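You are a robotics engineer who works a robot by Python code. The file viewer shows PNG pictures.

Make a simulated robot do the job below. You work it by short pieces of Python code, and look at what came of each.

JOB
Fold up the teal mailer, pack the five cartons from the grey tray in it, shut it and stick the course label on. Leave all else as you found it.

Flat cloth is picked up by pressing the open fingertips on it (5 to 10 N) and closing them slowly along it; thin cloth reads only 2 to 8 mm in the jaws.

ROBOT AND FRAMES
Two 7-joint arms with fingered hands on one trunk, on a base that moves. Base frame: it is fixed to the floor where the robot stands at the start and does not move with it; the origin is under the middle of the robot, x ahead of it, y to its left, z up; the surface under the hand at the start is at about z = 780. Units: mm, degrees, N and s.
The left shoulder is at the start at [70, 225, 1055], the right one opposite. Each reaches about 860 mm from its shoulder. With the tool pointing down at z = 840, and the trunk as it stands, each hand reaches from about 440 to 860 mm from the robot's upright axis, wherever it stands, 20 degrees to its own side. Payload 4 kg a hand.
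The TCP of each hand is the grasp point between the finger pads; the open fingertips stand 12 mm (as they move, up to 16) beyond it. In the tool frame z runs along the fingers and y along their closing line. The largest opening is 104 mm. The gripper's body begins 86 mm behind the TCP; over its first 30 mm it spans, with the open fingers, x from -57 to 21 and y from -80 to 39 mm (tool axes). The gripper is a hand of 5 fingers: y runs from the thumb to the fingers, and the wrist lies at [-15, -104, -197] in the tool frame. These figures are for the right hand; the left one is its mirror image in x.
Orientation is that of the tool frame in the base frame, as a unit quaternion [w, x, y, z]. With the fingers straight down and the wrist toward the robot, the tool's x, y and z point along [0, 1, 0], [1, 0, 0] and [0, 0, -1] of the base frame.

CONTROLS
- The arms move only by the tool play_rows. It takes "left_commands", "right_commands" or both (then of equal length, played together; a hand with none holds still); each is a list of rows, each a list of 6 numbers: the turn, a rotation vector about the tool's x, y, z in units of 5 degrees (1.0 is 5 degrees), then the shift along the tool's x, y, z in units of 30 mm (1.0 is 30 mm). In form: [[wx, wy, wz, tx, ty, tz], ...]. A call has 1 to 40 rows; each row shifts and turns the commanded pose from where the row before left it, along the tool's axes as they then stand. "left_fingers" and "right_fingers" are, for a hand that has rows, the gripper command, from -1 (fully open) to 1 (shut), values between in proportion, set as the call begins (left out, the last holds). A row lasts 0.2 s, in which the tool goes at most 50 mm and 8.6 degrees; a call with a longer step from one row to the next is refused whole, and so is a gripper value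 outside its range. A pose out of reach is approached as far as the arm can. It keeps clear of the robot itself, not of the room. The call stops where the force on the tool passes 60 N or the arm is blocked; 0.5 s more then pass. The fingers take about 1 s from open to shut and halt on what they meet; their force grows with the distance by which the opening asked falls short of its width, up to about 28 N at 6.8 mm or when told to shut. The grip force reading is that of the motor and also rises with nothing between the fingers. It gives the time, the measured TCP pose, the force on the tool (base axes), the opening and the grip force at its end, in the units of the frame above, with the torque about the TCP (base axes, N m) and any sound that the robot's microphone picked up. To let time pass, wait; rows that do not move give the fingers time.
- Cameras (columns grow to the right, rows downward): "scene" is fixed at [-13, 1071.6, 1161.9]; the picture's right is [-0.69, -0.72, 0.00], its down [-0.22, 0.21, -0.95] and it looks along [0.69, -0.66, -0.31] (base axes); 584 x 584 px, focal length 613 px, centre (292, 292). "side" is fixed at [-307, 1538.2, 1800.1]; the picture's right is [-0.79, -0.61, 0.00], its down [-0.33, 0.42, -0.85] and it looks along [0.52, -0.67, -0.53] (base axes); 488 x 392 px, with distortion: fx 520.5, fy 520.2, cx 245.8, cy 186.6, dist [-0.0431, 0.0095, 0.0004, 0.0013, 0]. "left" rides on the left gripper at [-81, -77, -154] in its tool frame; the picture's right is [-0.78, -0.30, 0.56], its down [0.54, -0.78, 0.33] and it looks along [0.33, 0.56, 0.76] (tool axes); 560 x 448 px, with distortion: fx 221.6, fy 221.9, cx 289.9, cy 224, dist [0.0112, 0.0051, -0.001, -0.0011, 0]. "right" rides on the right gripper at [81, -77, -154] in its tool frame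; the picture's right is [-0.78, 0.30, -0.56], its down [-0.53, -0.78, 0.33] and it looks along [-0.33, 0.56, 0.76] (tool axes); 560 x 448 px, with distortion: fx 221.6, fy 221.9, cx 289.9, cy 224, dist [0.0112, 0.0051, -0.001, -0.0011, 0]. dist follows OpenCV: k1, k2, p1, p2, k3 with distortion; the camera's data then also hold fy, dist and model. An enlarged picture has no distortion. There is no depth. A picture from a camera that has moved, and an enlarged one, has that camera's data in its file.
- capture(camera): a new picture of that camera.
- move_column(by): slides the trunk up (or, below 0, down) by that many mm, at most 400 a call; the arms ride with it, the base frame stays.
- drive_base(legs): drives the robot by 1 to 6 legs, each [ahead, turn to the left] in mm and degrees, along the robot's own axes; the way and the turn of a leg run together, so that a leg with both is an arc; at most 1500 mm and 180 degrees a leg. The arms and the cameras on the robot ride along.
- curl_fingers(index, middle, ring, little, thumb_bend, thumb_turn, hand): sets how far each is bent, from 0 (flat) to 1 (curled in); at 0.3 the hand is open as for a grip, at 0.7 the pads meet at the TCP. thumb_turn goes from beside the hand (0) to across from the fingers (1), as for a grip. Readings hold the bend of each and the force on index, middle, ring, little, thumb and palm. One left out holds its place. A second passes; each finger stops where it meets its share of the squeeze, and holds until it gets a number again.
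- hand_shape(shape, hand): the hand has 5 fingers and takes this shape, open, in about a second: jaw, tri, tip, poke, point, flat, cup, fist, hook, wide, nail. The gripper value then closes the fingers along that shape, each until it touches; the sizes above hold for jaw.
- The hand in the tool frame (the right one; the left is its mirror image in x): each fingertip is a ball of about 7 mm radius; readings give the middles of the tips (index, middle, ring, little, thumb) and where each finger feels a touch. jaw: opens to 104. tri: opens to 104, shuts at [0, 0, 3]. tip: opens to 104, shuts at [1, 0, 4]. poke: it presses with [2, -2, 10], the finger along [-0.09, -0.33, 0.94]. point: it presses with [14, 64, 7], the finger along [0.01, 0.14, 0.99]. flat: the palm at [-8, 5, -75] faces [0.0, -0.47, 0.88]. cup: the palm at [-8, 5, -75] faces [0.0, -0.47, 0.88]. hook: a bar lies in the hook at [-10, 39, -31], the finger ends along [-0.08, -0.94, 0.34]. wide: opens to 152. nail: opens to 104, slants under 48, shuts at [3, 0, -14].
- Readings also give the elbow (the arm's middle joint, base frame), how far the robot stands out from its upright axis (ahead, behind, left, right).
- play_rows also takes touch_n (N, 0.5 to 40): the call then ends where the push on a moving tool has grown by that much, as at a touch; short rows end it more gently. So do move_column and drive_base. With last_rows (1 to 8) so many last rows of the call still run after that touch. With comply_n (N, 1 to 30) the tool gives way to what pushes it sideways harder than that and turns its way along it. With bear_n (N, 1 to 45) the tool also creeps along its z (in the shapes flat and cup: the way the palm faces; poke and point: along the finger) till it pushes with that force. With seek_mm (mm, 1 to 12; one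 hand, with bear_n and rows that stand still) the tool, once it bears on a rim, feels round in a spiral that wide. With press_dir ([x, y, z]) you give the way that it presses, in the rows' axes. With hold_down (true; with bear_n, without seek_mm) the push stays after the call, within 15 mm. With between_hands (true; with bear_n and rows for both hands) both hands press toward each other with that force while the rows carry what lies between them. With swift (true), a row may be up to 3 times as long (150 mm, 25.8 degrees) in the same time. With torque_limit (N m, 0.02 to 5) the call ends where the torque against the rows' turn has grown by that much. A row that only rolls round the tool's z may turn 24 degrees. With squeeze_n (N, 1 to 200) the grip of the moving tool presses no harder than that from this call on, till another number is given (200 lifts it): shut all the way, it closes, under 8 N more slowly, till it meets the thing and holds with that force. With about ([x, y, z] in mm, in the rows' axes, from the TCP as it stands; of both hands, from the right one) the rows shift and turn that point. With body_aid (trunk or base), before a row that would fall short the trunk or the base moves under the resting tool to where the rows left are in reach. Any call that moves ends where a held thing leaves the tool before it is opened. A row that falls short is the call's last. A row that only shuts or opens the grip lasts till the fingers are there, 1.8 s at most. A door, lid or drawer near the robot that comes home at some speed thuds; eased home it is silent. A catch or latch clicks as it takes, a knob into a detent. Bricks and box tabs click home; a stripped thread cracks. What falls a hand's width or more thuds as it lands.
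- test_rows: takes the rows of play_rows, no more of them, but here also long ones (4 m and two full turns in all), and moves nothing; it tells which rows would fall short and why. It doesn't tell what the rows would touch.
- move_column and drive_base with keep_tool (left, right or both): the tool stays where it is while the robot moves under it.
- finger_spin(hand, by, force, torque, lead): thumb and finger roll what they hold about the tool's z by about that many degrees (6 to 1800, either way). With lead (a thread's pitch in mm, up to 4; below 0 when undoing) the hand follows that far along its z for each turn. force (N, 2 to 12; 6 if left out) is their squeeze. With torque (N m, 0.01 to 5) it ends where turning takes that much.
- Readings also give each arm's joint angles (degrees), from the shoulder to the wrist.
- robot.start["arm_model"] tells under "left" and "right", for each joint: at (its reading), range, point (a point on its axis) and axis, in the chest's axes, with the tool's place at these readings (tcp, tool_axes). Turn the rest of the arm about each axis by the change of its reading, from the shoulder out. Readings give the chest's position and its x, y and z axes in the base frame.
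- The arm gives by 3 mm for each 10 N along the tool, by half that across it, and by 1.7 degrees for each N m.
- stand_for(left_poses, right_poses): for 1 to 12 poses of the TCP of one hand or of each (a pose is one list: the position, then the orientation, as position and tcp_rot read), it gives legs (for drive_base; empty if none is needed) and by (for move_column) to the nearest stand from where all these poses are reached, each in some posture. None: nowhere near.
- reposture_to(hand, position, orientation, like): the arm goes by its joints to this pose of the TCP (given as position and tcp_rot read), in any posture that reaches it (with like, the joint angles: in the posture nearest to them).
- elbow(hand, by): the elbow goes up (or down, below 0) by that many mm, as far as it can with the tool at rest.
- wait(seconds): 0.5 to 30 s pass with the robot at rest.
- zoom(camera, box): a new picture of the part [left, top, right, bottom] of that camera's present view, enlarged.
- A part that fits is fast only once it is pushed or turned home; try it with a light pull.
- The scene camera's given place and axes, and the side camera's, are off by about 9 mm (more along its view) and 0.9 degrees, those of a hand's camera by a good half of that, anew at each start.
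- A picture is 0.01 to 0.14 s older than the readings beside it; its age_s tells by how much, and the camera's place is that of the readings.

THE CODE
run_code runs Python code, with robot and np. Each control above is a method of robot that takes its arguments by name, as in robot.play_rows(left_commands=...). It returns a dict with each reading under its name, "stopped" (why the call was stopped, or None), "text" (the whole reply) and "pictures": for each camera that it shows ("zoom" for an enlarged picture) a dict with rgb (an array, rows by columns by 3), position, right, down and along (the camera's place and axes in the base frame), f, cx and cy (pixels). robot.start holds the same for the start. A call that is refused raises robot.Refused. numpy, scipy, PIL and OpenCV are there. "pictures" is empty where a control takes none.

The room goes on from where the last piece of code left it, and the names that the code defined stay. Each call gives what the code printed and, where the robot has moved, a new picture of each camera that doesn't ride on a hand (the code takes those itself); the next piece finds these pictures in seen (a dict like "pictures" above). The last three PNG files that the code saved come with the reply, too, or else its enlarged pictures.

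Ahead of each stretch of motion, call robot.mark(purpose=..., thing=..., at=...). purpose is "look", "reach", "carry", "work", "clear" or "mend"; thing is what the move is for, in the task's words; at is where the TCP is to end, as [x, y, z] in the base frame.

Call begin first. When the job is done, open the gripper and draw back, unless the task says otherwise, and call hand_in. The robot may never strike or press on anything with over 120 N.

Request:
begin()

```text
The code runs in /workdir/runs/start0.
time: 0.0
left_position: [375.0, 456.2, 1049.4]
left_tcp_rot: [0.001, 0.707, 0.707, 0.0]
left_wrist_force: [-0.7, 0.1, 0.7]
left_torque: [-0.01, -0.03, 0.01]
left_gripper_width: 103.8
left_grasp_force: 0.0
left_shape: jaw
left_bend: [0.3, 0.3, 0.3, 0.3, 0.3, 0.97]
left_finger forces: [0.1, 0.0, 0.0, 0.0, 0.0, 0.0]
left_fingertips: [[-6.3, 58.7, 3.9], [10.6, 59.2, 4.3], [28.3, 60.2, 0.2], [43.4, 56.5, -19.6], [-0.1, -59.0, 2.2]]
left_joint angles: [7.9, 78.5, 42.8, 116.6, 86.8, -106.2, 19.4]
left_elbow: [91.5, 551.3, 1004.5]
right_position: [506.2, 42.6, 1076.2]
right_tcp_rot: [0.0, 0.707, 0.707, 0.0]
right_wrist_force: [0.1, -0.3, -0.3]
right_torque: [0.03, -0.01, -0.01]
right_gripper_width: 103.4
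right_grasp_force: 0.0
right_shape: jaw
right_bend: [0.3, 0.3, 0.3, 0.3, 0.3, 0.97]
right_finger forces: [0.0, 0.0, 0.0, 0.0, 0.1, 0.1]
right_fingertips: [[6.6, 58.1, 3.0], [-10.5, 59.2, 4.1], [-28.2, 58.4, 0.0], [-43.2, 57.2, -19.0], [-0.2, -58.7, 2.3]]
right_joint angles: [111.3, 10.7, -75.5, 92.6, -105.2, 101.8, -101.6]
right_elbow: [373.0, -266.1, 1177.2]
trunk travel left (down, up): [-550.0, 390.0]
robot x, y, heading: [1.9, -1.4, 0.1]
stands out: [583.0, 270.0, 618.0, 331.0]
chest position: [-0.7, 0.2, 1054.4]
chest axes: [[1.0, 0.0, -0.0001], [0.0, 1.0, -0.0002], [0.0001, 0.0002, 1.0]]
at 0 s; pictures: scene, side
```

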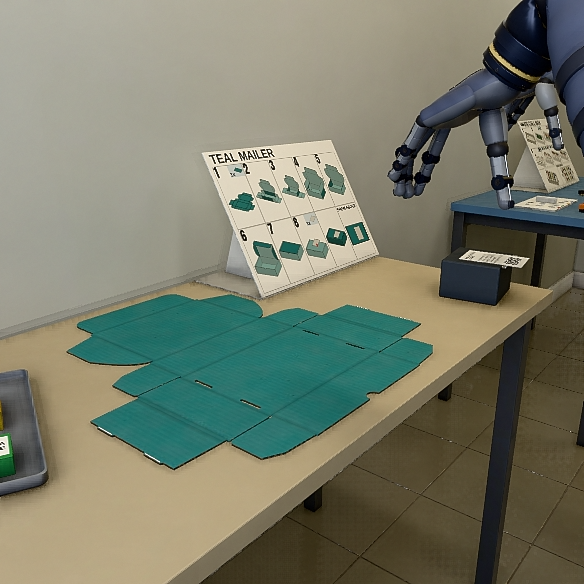

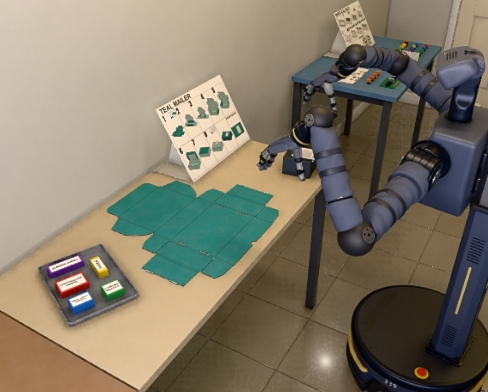

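```python
import numpy as np, cv2
from PIL import Image
print(robot.start.keys())
for k,v in robot.start.items():
    if k not in('pictures','text'): print(k,v)
z=robot.zoom(camera='scene',box=[190,125,390,305])
Image.fromarray(z['pictures']['zoom']['rgb']).save('a.png')
print({k:v for k,v in z['pictures']['zoom'].items() if k!='rgb'}, z['pictures']['zoom']['rgb'].shape)
z=robot.zoom(camera='scene',box=[50,270,450,490])
Image.fromarray(z['pictures']['zoom']['rgb']).save('b.png')
z=robot.zoom(camera='side',box=[20,220,160,340])
Image.fromarray(z['pictures']['zoom']['rgb']).save('c.png')
```

```text
dict_keys(['stopped', 'text', 'time', 'left_position', 'left_tcp_rot', 'left_wrist_force', 'left_torque', 'left_gripper_width', 'left_grasp_force', 'left_shape', 'left_bend', 'left_finger forces', 'left_fingertips', 'left_joint angles', 'left_elbow', 'right_position', 'right_tcp_rot', 'right_wrist_force', 'right_torque', 'right_gripper_width', 'right_grasp_force', 'right_shape', 'right_bend', 'right_finger forces', 'right_fingertips', 'right_joint angles', 'right_elbow', 'trunk travel left (down, up)', 'robot x, y, heading', 'stands out', 'chest position', 'chest axes', 'pictures', 'arm_model'])
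stopped None
time 0.0
left_position [375.0, 456.2, 1049.4]
left_tcp_rot [0.001, 0.707, 0.707, 0.0]
left_wrist_force [-0.7, 0.1, 0.7]
left_torque [-0.01, -0.03, 0.01]
left_gripper_width 103.8
left_grasp_force 0.0
left_shape jaw
left_bend [0.3, 0.3, 0.3, 0.3, 0.3, 0.97]
left_finger forces [0.1, 0.0, 0.0, 0.0, 0.0, 0.0]
left_fingertips [[-6.3, 58.7, 3.9], [10.6, 59.2, 4.3], [28.3, 60.2, 0.2], [43.4, 56.5, -19.6], [-0.1, -59.0, 2.2]]
left_joint angles [7.9, 78.5, 42.8, 116.6, 86.8, -106.2, 19.4]
left_elbow [91.5, 551.3, 1004.5]
right_position [506.2, 42.6, 1076.2]
right_tcp_rot [0.0, 0.707, 0.707, 0.0]
right_wrist_force [0.1, -0.3, -0.3]
right_torque [0.03, -0.01, -0.01]
right_gripper_width 103.4
right_grasp_force 0.0
right_shape jaw
right_bend [0.3, 0.3, 0.3, 0.3, 0.3, 0.97]
right_finger forces [0.0, 0.0, 0.0, 0.0, 0.1, 0.1]
right_fingertips [[6.6, 58.1, 3.0], [-10.5, 59.2, 4.1], [-28.2, 58.4, 0.0], [-43.2, 57.2, -19.0], [-0.2, -58.7, 2.3]]
right_joint angles [111.3, 10.7, -75.5, 92.6, -105.2, 101.8, -101.6]
right_elbow [373.0, -266.1, 1177.2]
trunk travel left (down, up) [-550.0, 390.0]
robot x, y, heading [1.9, -1.4, 0.1]
stands out [583.0, 270.0, 618.0, 331.0]
chest position [-0.7, 0.2, 1054.4]
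chest axes [[1.0, 0.0, -0.0001], [0.0, 1.0, -0.0002], [0.0001, 0.0002, 1.0]]
arm_model {'left': {'at': [7.89, 78.5, 42.8, 116.64, 86.76, -106.19, 19.36], 'range': [[-66.0, 170.0], [-23.0, 147.0], [-147.0, 147.0], [2.0, 144.0], [-164.0, 164.0], [-115.0, 115.0], [-172.0, 172.0]], 'point': [[69.8, 154.8, 0.1], [69.8, 224.8, 0.1], [72.6, 321.8, -19.4], [91.6, 550.9, -49.8], [152.9, 538.0, 29.7], [270.0, 470.9, 191.6], [303.1, 470.8, 147.7]], 'axis': [[0.0, -1.0, -0.0002], [0.9905, 0.0, 0.1375], [-0.0274, -0.98, 0.1973], [0.7719, -0.1461, -0.6188], [-0.5555, 0.3185, -0.7681], [-0.2653, -0.9433, -0.1993], [-0.6019, 0.0005, 0.7986]], 'slides': [False, False, False, False, False, False, False], 'tcp': [374.4, 455.8, -5.6], 'tool_axes': [[0.0006, 1.0, -0.0002], [1.0, -0.0006, 0.0001], [0.0001, -0.0002, -1.0]]}, 'right': {'at': [111.3, 10.67, -75.48, 92.61, -105.21, 101.82, -101.61], 'range': [[-66.0, 170.0], [-23.0, 147.0], [-147.0, 147.0], [2.0, 144.0], [-164.0, 164.0], [-115.0, 115.0], [-172.0, 172.0]], 'point': [[69.8, -155.2, 0.0], [69.8, -225.2, 0.0], [160.5, -243.6, 35.4], [373.5, -267.3, 123.8], [395.2, -175.1, 159.2], [402.5, 27.0, 218.8], [435.5, 27.0, 174.8]], 'axis': [[0.0, -1.0, -0.0002], [0.3633, 0.0002, -0.9317], [0.9156, -0.1852, 0.357], [-0.395, -0.2466, 0.885], [0.0342, 0.9587, 0.2824], [-0.7823, 0.2015, -0.5894], [0.6018, 0.0001, -0.7987]], 'slides': [False, False, False, False, False, False, False], 'tcp': [506.9, 42.1, 21.5], 'tool_axes': [[0.0001, 1.0, 0.0002], [1.0, -0.0001, 0.0], [0.0, 0.0002, -1.0]]}}
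{'position': array([ -13. , 1071.6, 1161.9]), 'right': array([-0.6896, -0.7242,  0.    ]), 'down': array([-0.2226,  0.212 , -0.9516]), 'along': array([ 0.6892, -0.6562, -0.3074]), 'f': 1789.3, 'cx': 297.8, 'cy': 516.8, 'age_s': 0.105} (584, 584, 3)
at 0 s; pictures: a.png, b.png, c.png
```

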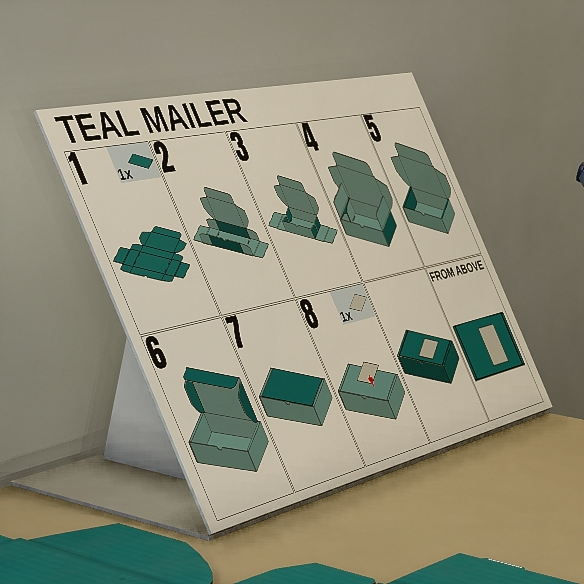

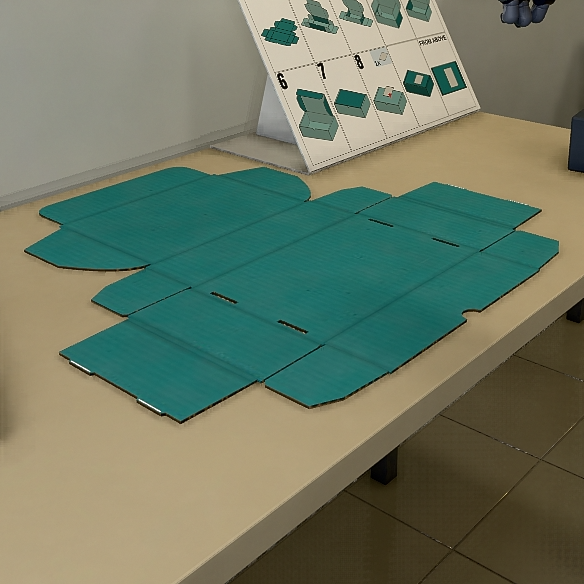

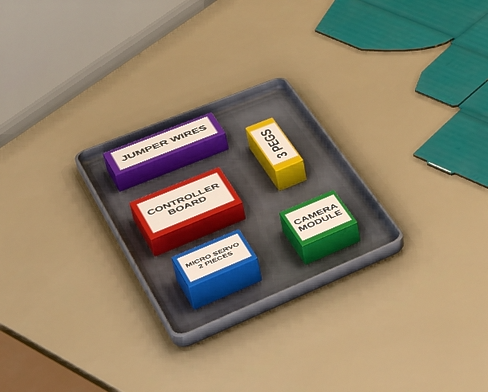

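```python
def Z(cam,box,name,scale=1.6):
    z=robot.zoom(camera=cam,box=box)['pictures']['zoom']
    im=Image.fromarray(z['rgb'])
    if scale!=1: im=im.resize((int(im.width*scale),int(im.height*scale)),Image.LANCZOS)
    im.save(name); return z
Z('scene',[215,155,315,245],'a.png')
Z('scene',[280,145,380,245],'b.png')
Z('scene',[235,200,385,300],'c.png')
```

```text
at 0 s; pictures: a.png, b.png, c.png
```

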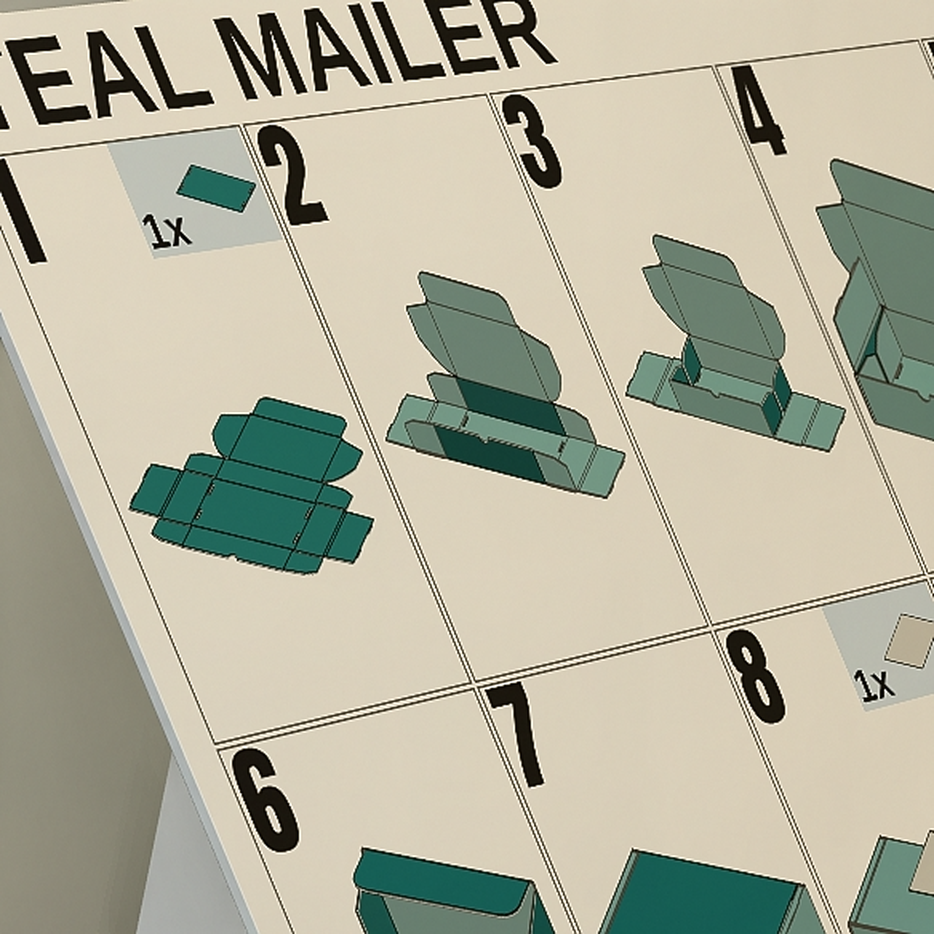

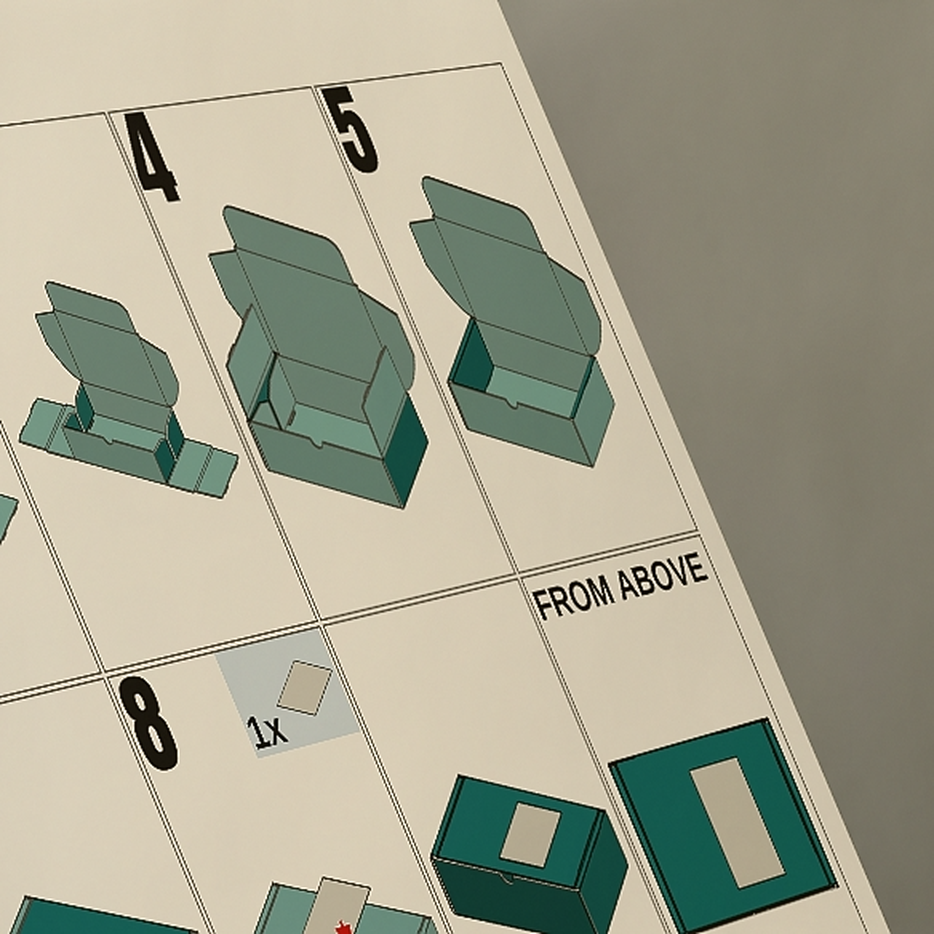

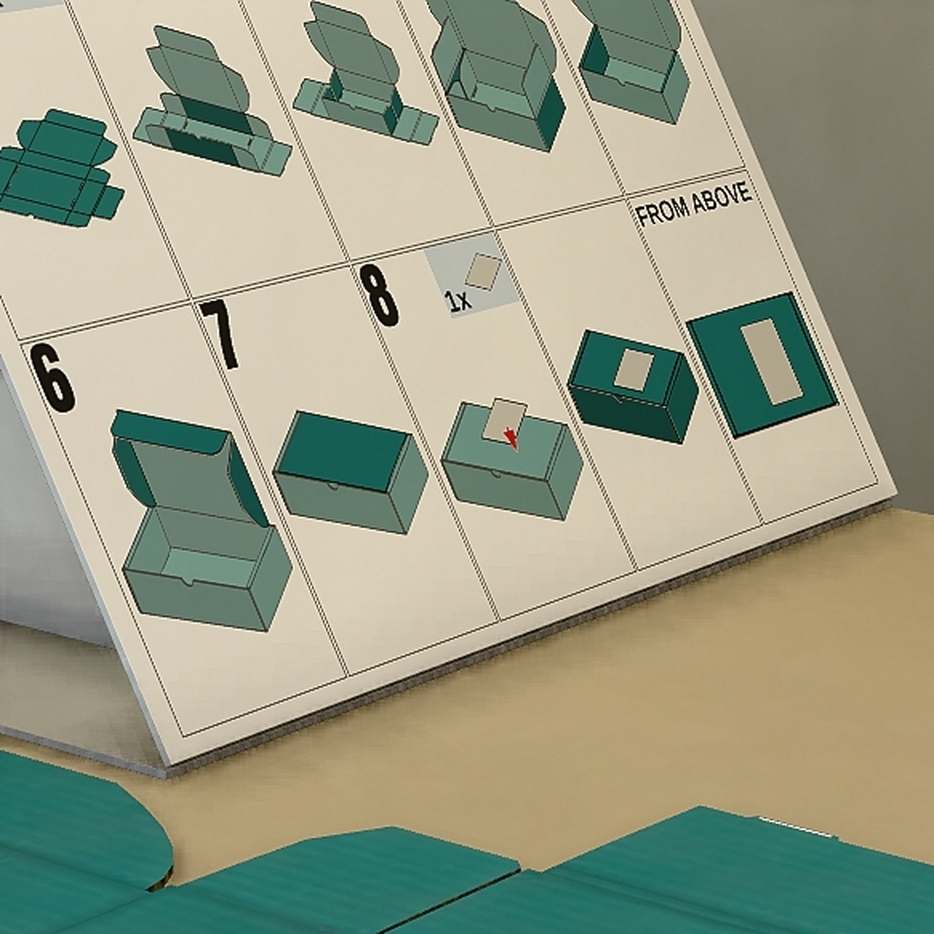

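```python
def C(cam,name,scale=1.6):
    z=robot.capture(camera=cam)['pictures'][cam]
    im=Image.fromarray(z['rgb'])
    if scale!=1: im=im.resize((int(im.width*scale),int(im.height*scale)),Image.LANCZOS)
    im.save(name); return z
L0=C('left','a.png',2);R0=C('right','b.png',2)
for p in (L0,R0): print({k:v for k,v in p.items() if k!='rgb'})
Z('scene',[425,225,545,315],'c.png')
```

```text
{'position': array([ 296.6,  375.1, 1202.4]), 'right': array([-0.296 , -0.7762, -0.5567]), 'down': array([-0.7778,  0.5342, -0.3312]), 'along': array([ 0.5546,  0.3349, -0.7618]), 'f': 221.6, 'cx': 289.9, 'cy': 224.0, 'fy': 221.9, 'dist': array([ 0.0112,  0.0051, -0.001 , -0.0011,  0.    ]), 'model': 'radial', 'age_s': 0.014}
{'position': array([ 430.5,  125.2, 1230.8]), 'right': array([ 0.2968, -0.7759,  0.5567]), 'down': array([-0.7773, -0.5349, -0.3311]), 'along': array([ 0.5547, -0.3345, -0.7619]), 'f': 221.6, 'cx': 289.9, 'cy': 224.0, 'fy': 221.9, 'dist': array([ 0.0112,  0.0051, -0.001 , -0.0011,  0.    ]), 'model': 'radial', 'age_s': 0.016}
at 0 s; pictures: a.png, b.png, c.png
```

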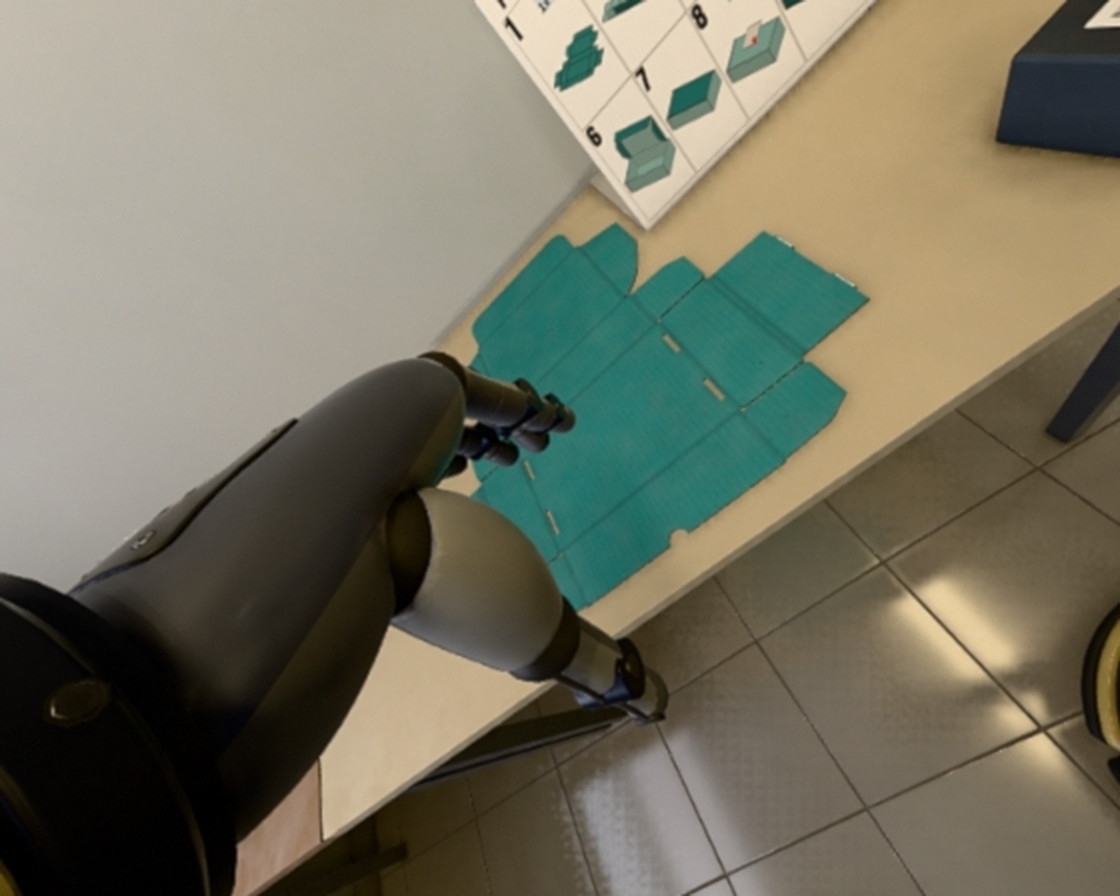

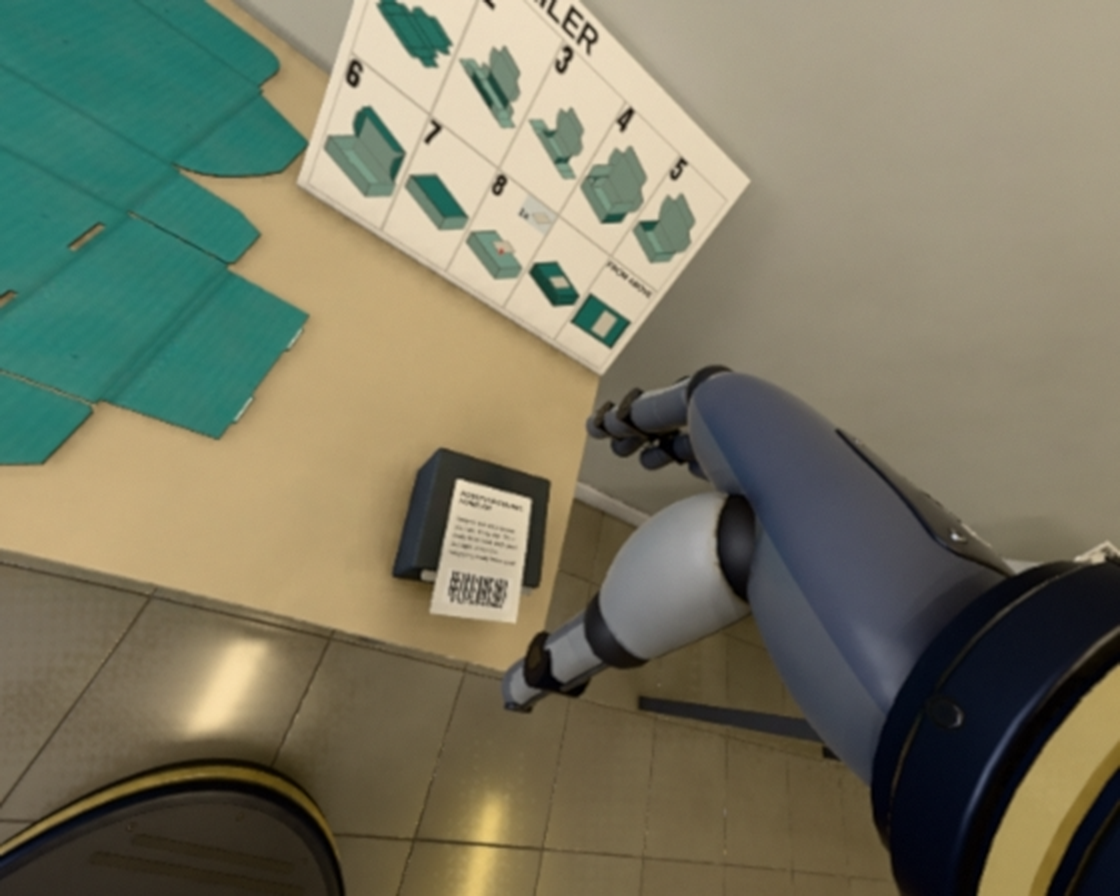

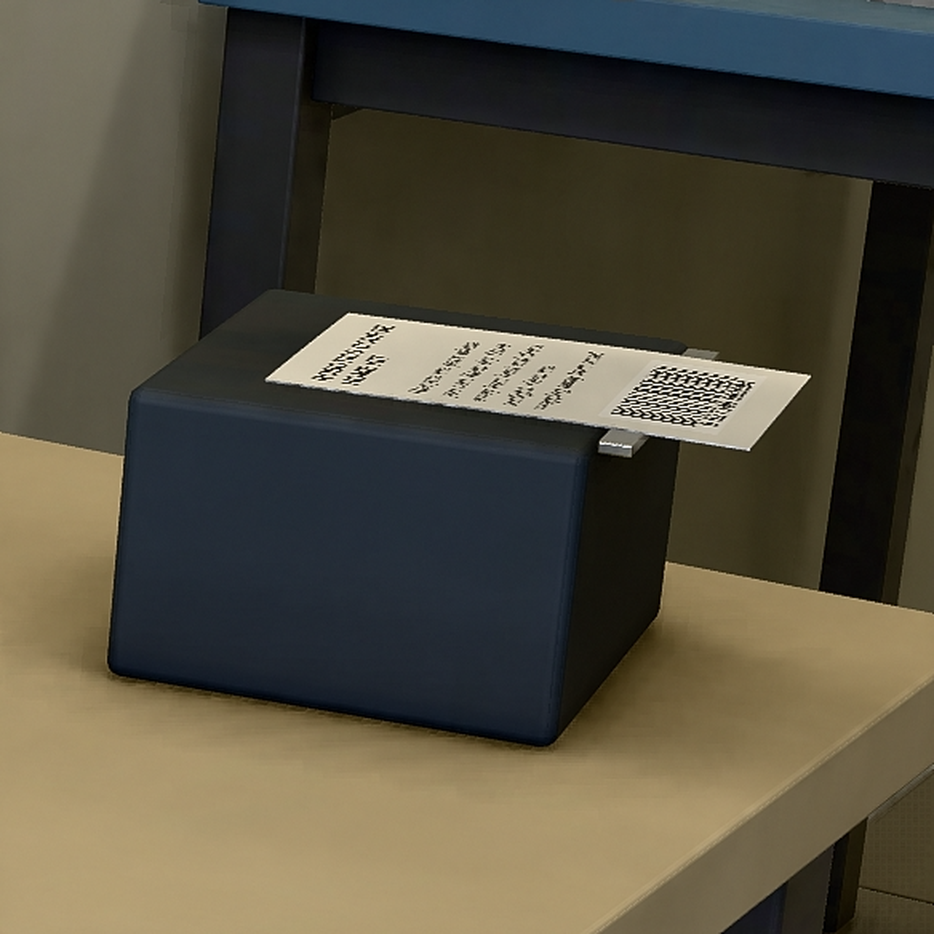

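```python
from scipy.spatial.transform import Rotation as Rot
from PIL import ImageDraw
def camR(p):
    M=np.array([p['right'],p['down'],p['along']],float)
    u,s,vt=np.linalg.svd(M); return u@vt
def proj(p,X):
    X=np.asarray(X,float); c=(X-p['position'])@camR(p).T
    x=c[...,0]/c[...,2]; y=c[...,1]/c[...,2]
    if p.get('dist') is not None:
        k1,k2,p1,p2,k3=p['dist']; r2=x*x+y*y; g=1+k1*r2+k2*r2**2+k3*r2**3
        x,y=x*g+2*p1*x*y+p2*(r2+2*x*x), y*g+p1*(r2+2*y*y)+2*p2*x*y
    return np.stack([p['f']*x+p['cx'],p.get('fy',p['f'])*y+p['cy']],-1)
def ray(p,uv):
    K=np.array([[p['f'],0,p['cx']],[0,p.get('fy',p['f']),p['cy']],[0,0,1.]])
    d=np.array(p['dist'],float) if p.get('dist') is not None else np.zeros(5)
    xy=cv2.undistortPoints(np.array([[uv]],float),K,d)[0,0]
    v=np.array([xy[0],xy[1],1])@camR(p); return v/np.linalg.norm(v)
def onz(p,uv,z):
    v=ray(p,uv); return p['position']+v*(z-p['position'][2])/v[2]
def tri(obs):
    A=np.zeros((3,3));b=np.zeros(3)
    for p,uv in obs:
        v=ray(p,uv); M=np.eye(3)-np.outer(v,v); A+=M; b+=M@p['position']
    X=np.linalg.solve(A,b)
    return X,[float(np.linalg.norm(np.cross(X-p['position'],ray(p,uv)))) for p,uv in obs]
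def top(p,z,xr,yr,s=1.5,name=None,grid=50):
    xs=np.arange(xr[1],xr[0],-1/s); ys=np.arange(yr[1],yr[0],-1/s)
    X,Y=np.meshgrid(xs,ys,indexing='ij'); P=np.stack([X,Y,np.full_like(X,z)],-1)
    uv=proj(p,P).astype(np.float32)
    im=cv2.remap(p['rgb'],uv[...,0]-0.5,uv[...,1]-0.5,cv2.INTER_CUBIC)
    I=Image.fromarray(im); d=ImageDraw.Draw(I,'RGBA')
    if grid:
      for x in range(int(np.ceil(xr[0]/grid))*grid,int(xr[1])+1,grid):
        d.line([(0,(xr[1]-x)*s),(I.width,(xr[1]-x)*s)],fill=(255,255,255,60)); d.text((2,(xr[1]-x)*s),str(x),fill=(255,0,0))
      for y in range(int(np.ceil(yr[0]/grid))*grid,int(yr[1])+1,grid):
        d.line([((yr[1]-y)*s,0),((yr[1]-y)*s,I.height)],fill=(255,255,255,60)); d.text(((yr[1]-y)*s+2,2),str(y),fill=(255,0,0))
    if name: I.save(name)
    return I
S0=robot.start['pictures']['scene']; D0=robot.start['pictures']['side']
top(S0,782,(330,950),(-50,1050),1.1,'a.png');top(D0,782,(330,950),(-50,1050),1.1,'b.png');top(L0,782,(330,950),(-50,1050),1.1,'c.png')
```

```text
at 0 s; pictures: a.png, b.png, c.png
```

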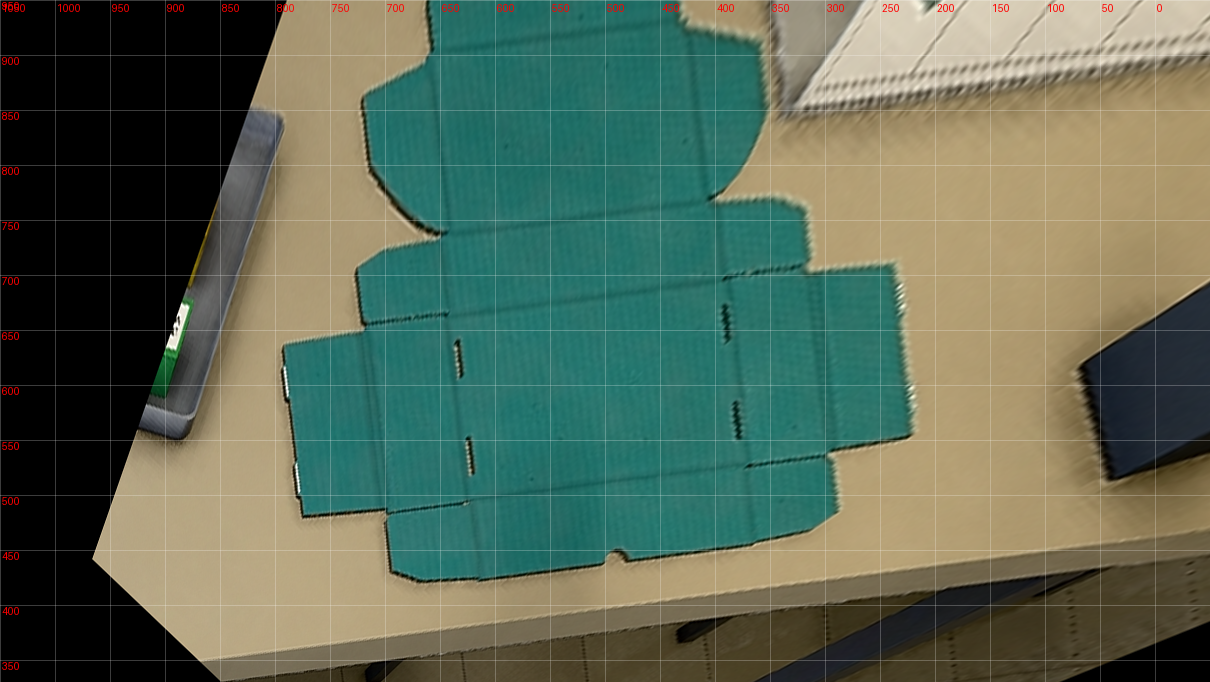

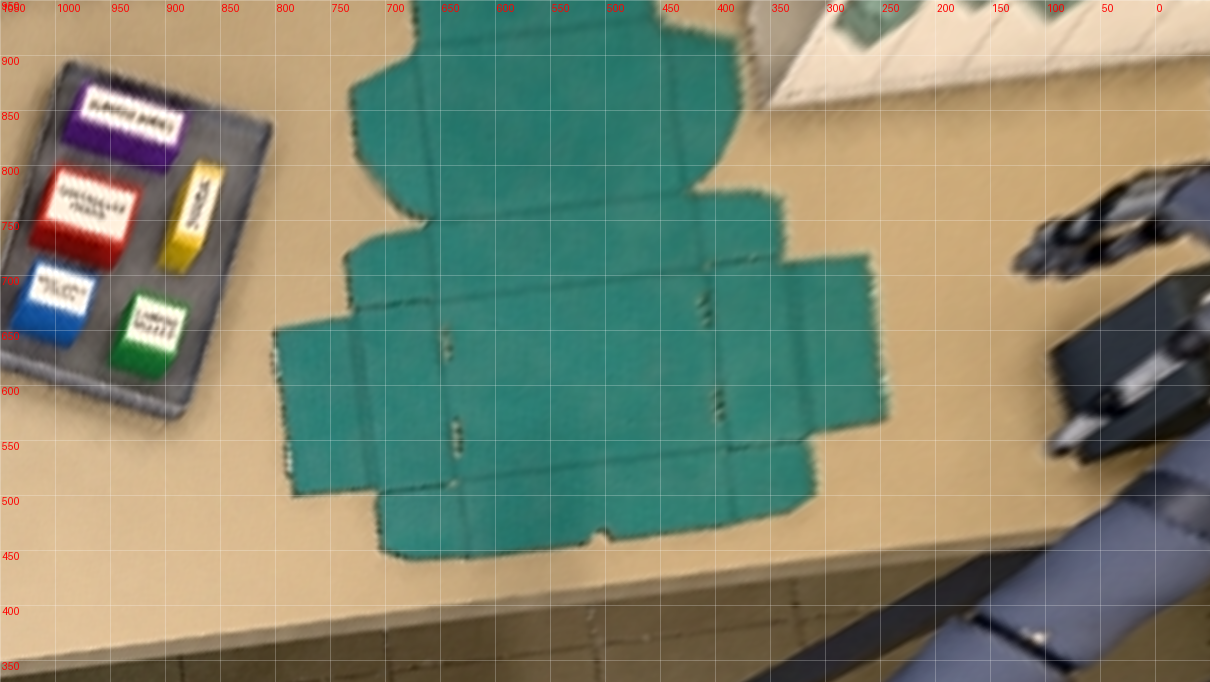

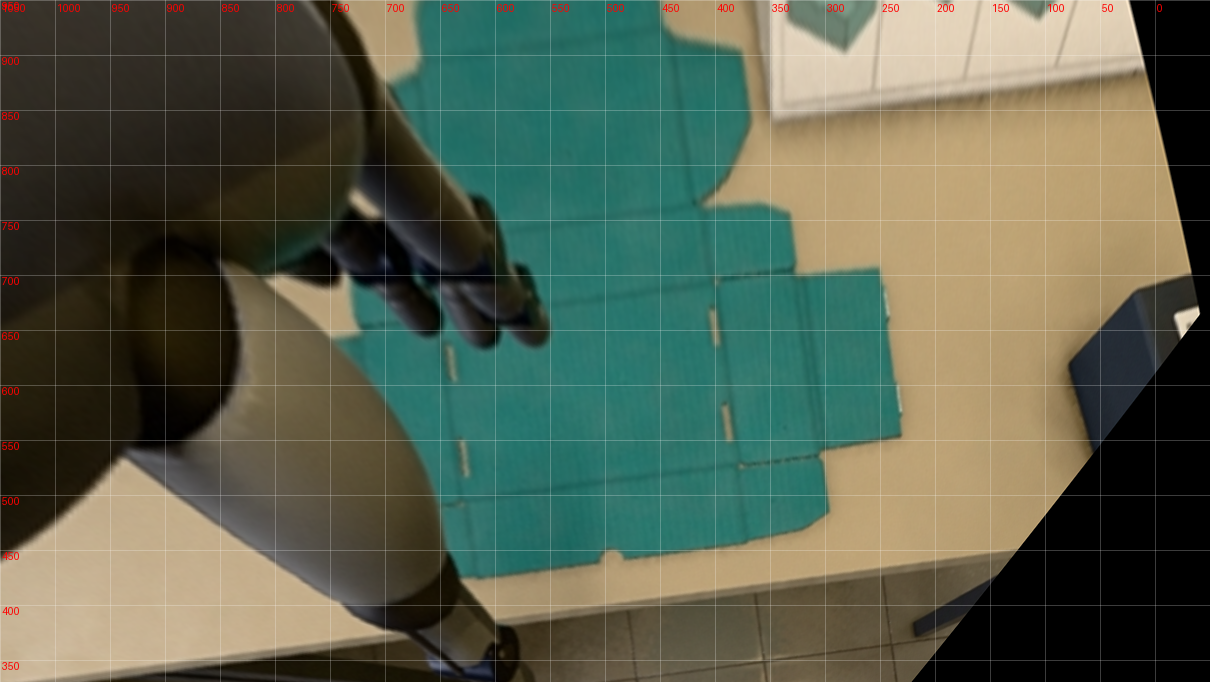

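```python
Z('scene',[80,385,190,480],'a.png')
Z('scene',[55,300,165,400],'b.png')
Z('scene',[210,380,320,475],'c.png')
```

```text
at 0 s; pictures: a.png, b.png, c.png
```

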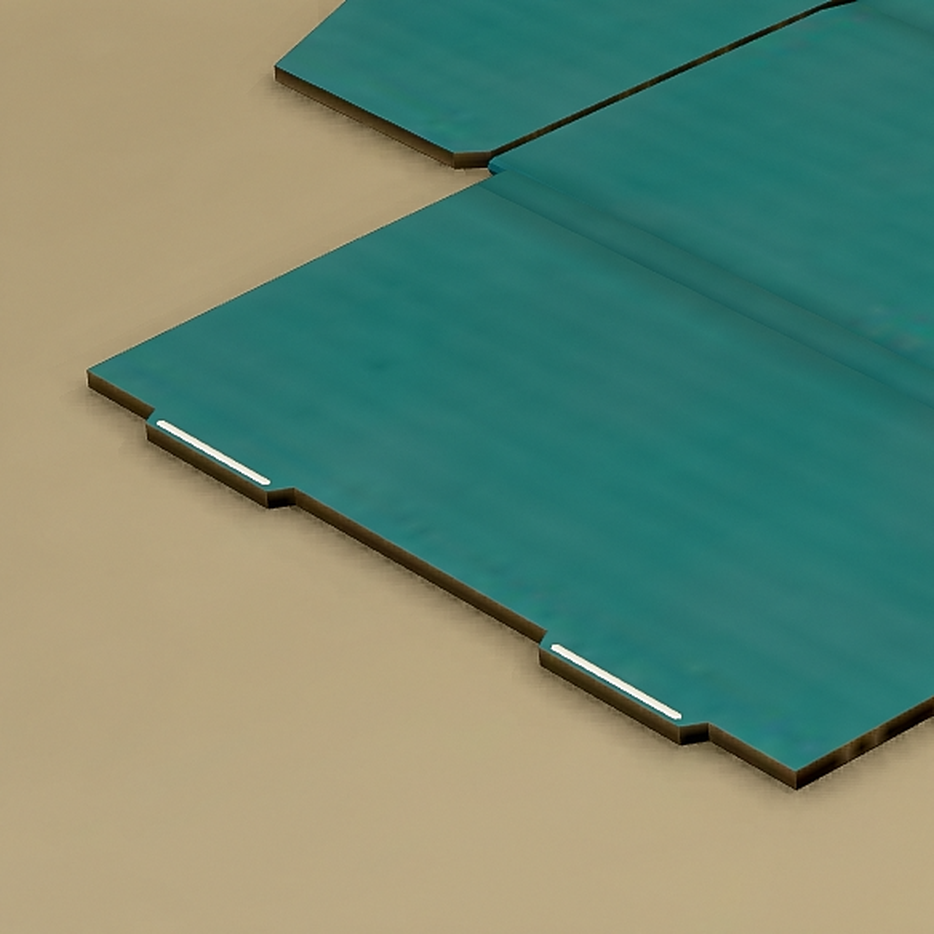

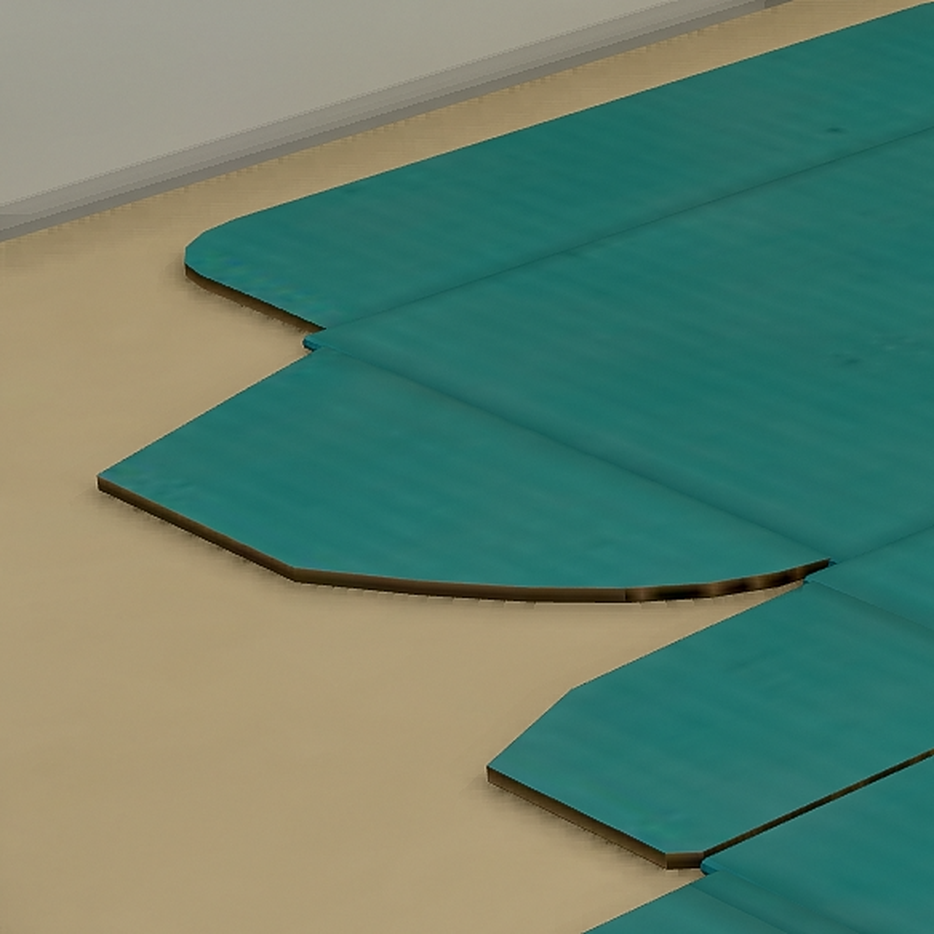

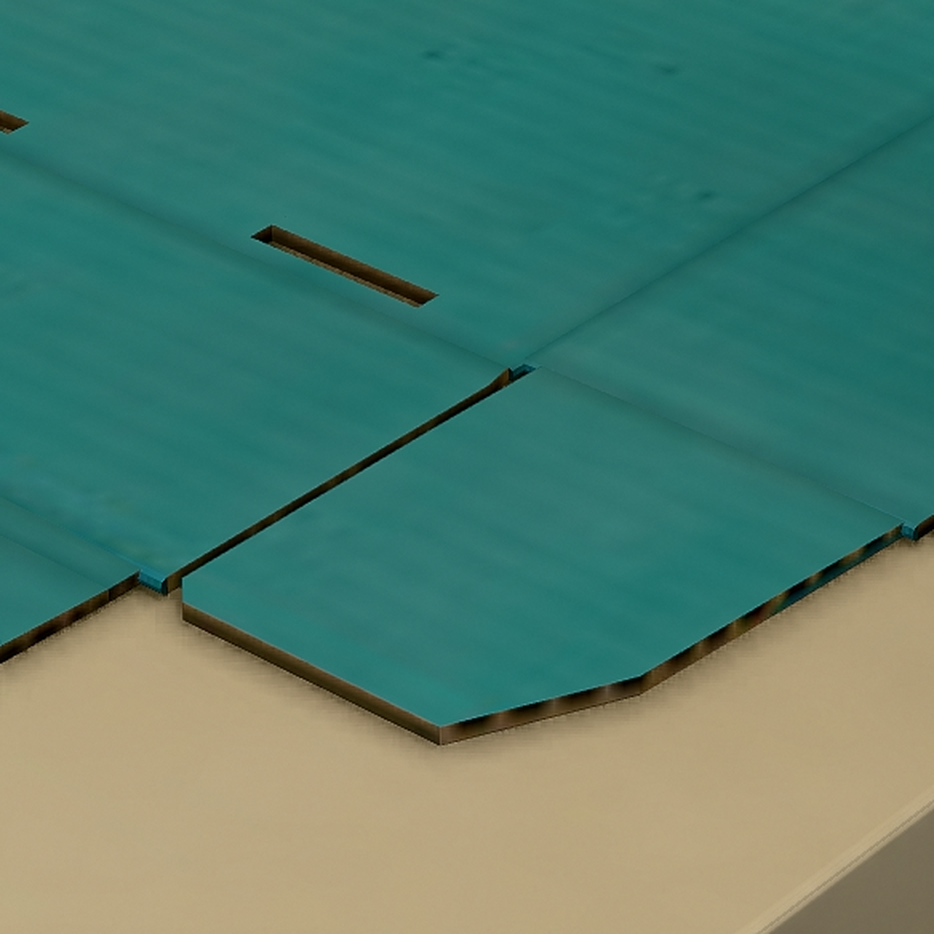

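```python
Z('scene',[370,110,540,230],'a.png')
Z('left',[220,100,450,320],'b.png')
Z('right',[0,0,200,240],'c.png')
```

```text
at 0 s; pictures: a.png, b.png, c.png
```

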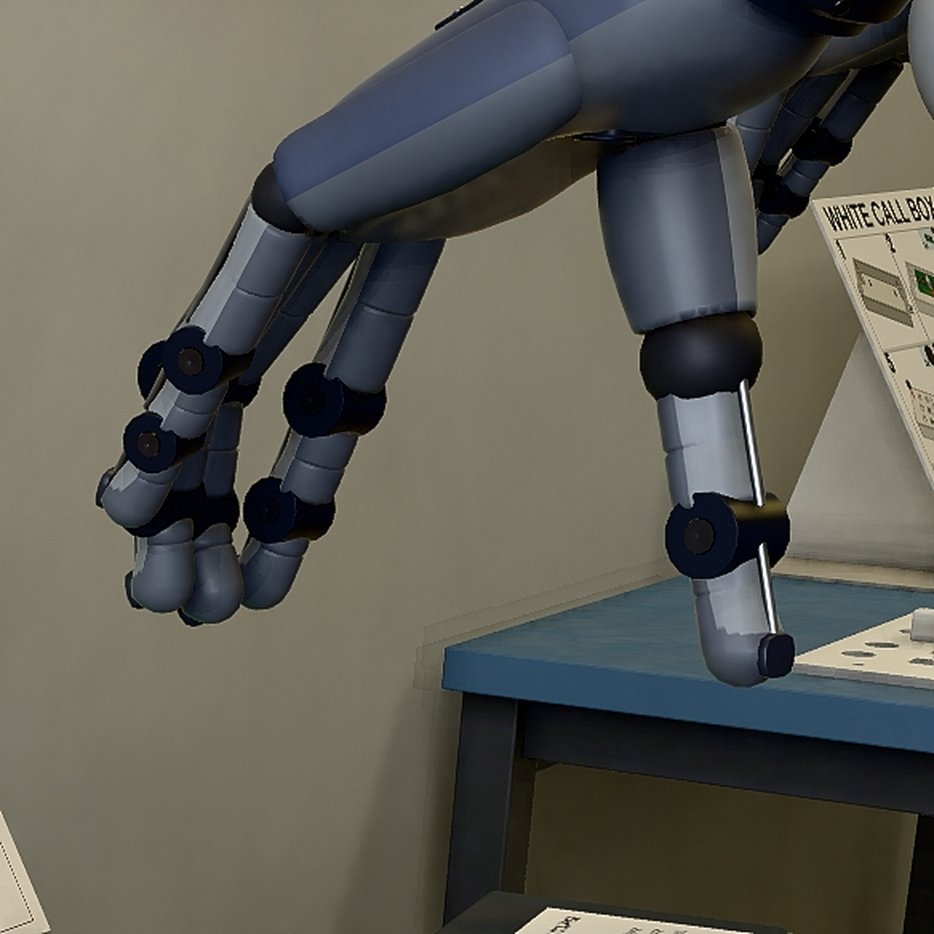

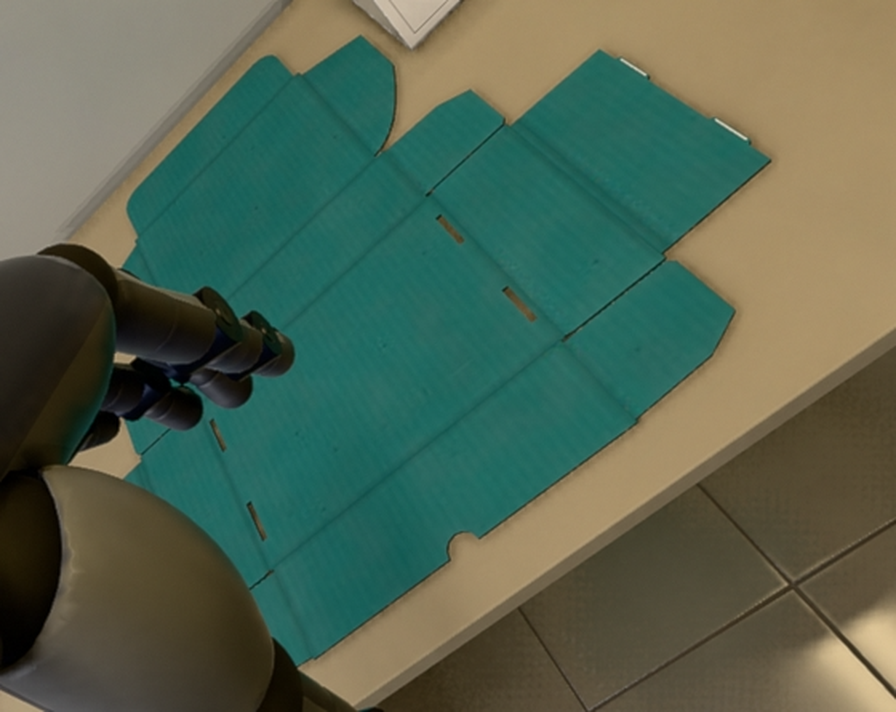

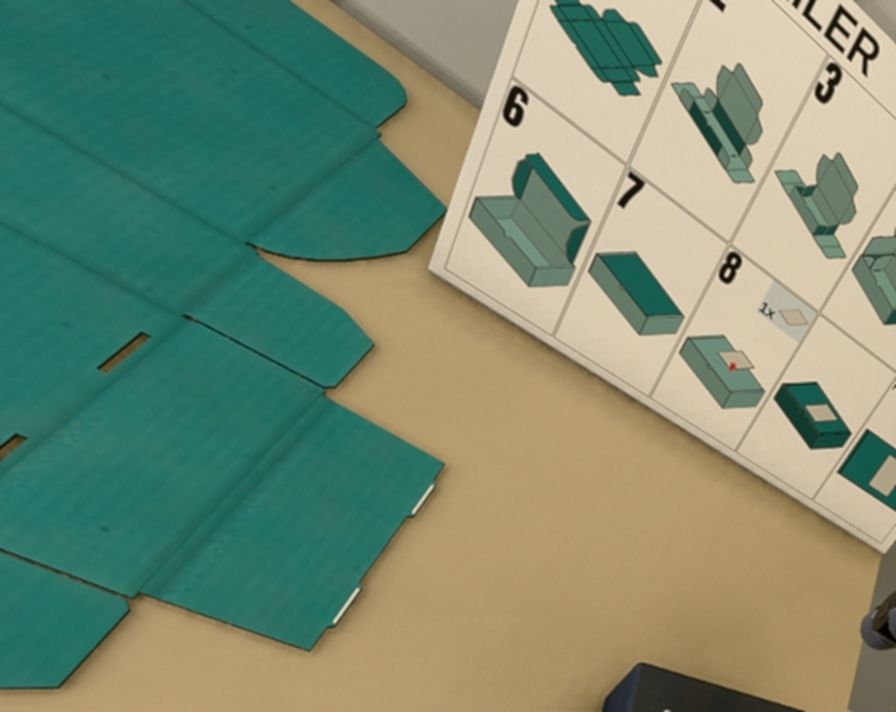

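```python
def zoomp(cam,box): return robot.zoom(camera=cam,box=[int(b) for b in box])['pictures']['zoom']
def tiles(cam,box,size):
    out=[]
    W,H={'scene':(584,584),'side':(488,392)}.get(cam,(560,448))
    sx=size; sy=size*H/W
    nx=int(np.ceil((box[2]-box[0])/(sx*0.9))); ny=int(np.ceil((box[3]-box[1])/(sy*0.9)))
    for x in np.linspace(box[0],max(box[0],box[2]-sx),nx):
        for y in np.linspace(box[1],max(box[1],box[3]-sy),ny):
            out.append(zoomp(cam,[x,y,min(W,x+sx),min(H,y+sy)]))
    return out
def mosaic(ts,P):
    out=np.zeros(P.shape[:2]+(3,),np.uint8); best=np.zeros(P.shape[:2])
    for p in ts:
        uv=proj(p,P).astype(np.float32); h,w=p['rgb'].shape[:2]
        m=np.minimum(np.minimum(uv[...,0],w-uv[...,0]),np.minimum(uv[...,1],h-uv[...,1]))
        im=cv2.remap(p['rgb'],uv[...,0]-0.5,uv[...,1]-0.5,cv2.INTER_CUBIC)
        k=m>best; out[k]=im[k]; best[k]=m[k]
    return out
TS=tiles('scene',[55,285,445,480],110); TD=tiles('side',[30,170,290,335],90); TL=tiles('left',[220,100,450,320],110); TR=tiles('right',[0,0,200,240],110)
def topm(ts,z,xr,yr,s):
    xs=xr[1]-(np.arange(int((xr[1]-xr[0])*s))+.5)/s; ys=yr[1]-(np.arange(int((yr[1]-yr[0])*s))+.5)/s
    X,Y=np.meshgrid(xs,ys,indexing='ij'); return mosaic(ts,np.stack([X,Y,np.full_like(X,z)],-1))
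MS={}
for n,t in (('S',TS),('D',TD),('L',TL),('R',TR)):
    MS[n]=topm(t,783,(400,1000),(200,830),2)
Image.fromarray(MS['S']).save('a.png');Image.fromarray(MS['L']).save('b.png');Image.fromarray(MS['R']).save('c.png')
print({k:v for k,v in TL[0].items() if k!='rgb'})
```

```text
{'position': array([ 296.6,  375.1, 1202.4]), 'right': array([-0.296 , -0.7762, -0.5567]), 'down': array([-0.7778,  0.5342, -0.3312]), 'along': array([ 0.5546,  0.3349, -0.7618]), 'f': 1130.6, 'cx': 355.5, 'cy': 628.2, 'age_s': 0.014}
at 0 s; pictures: a.png, b.png, c.png
```

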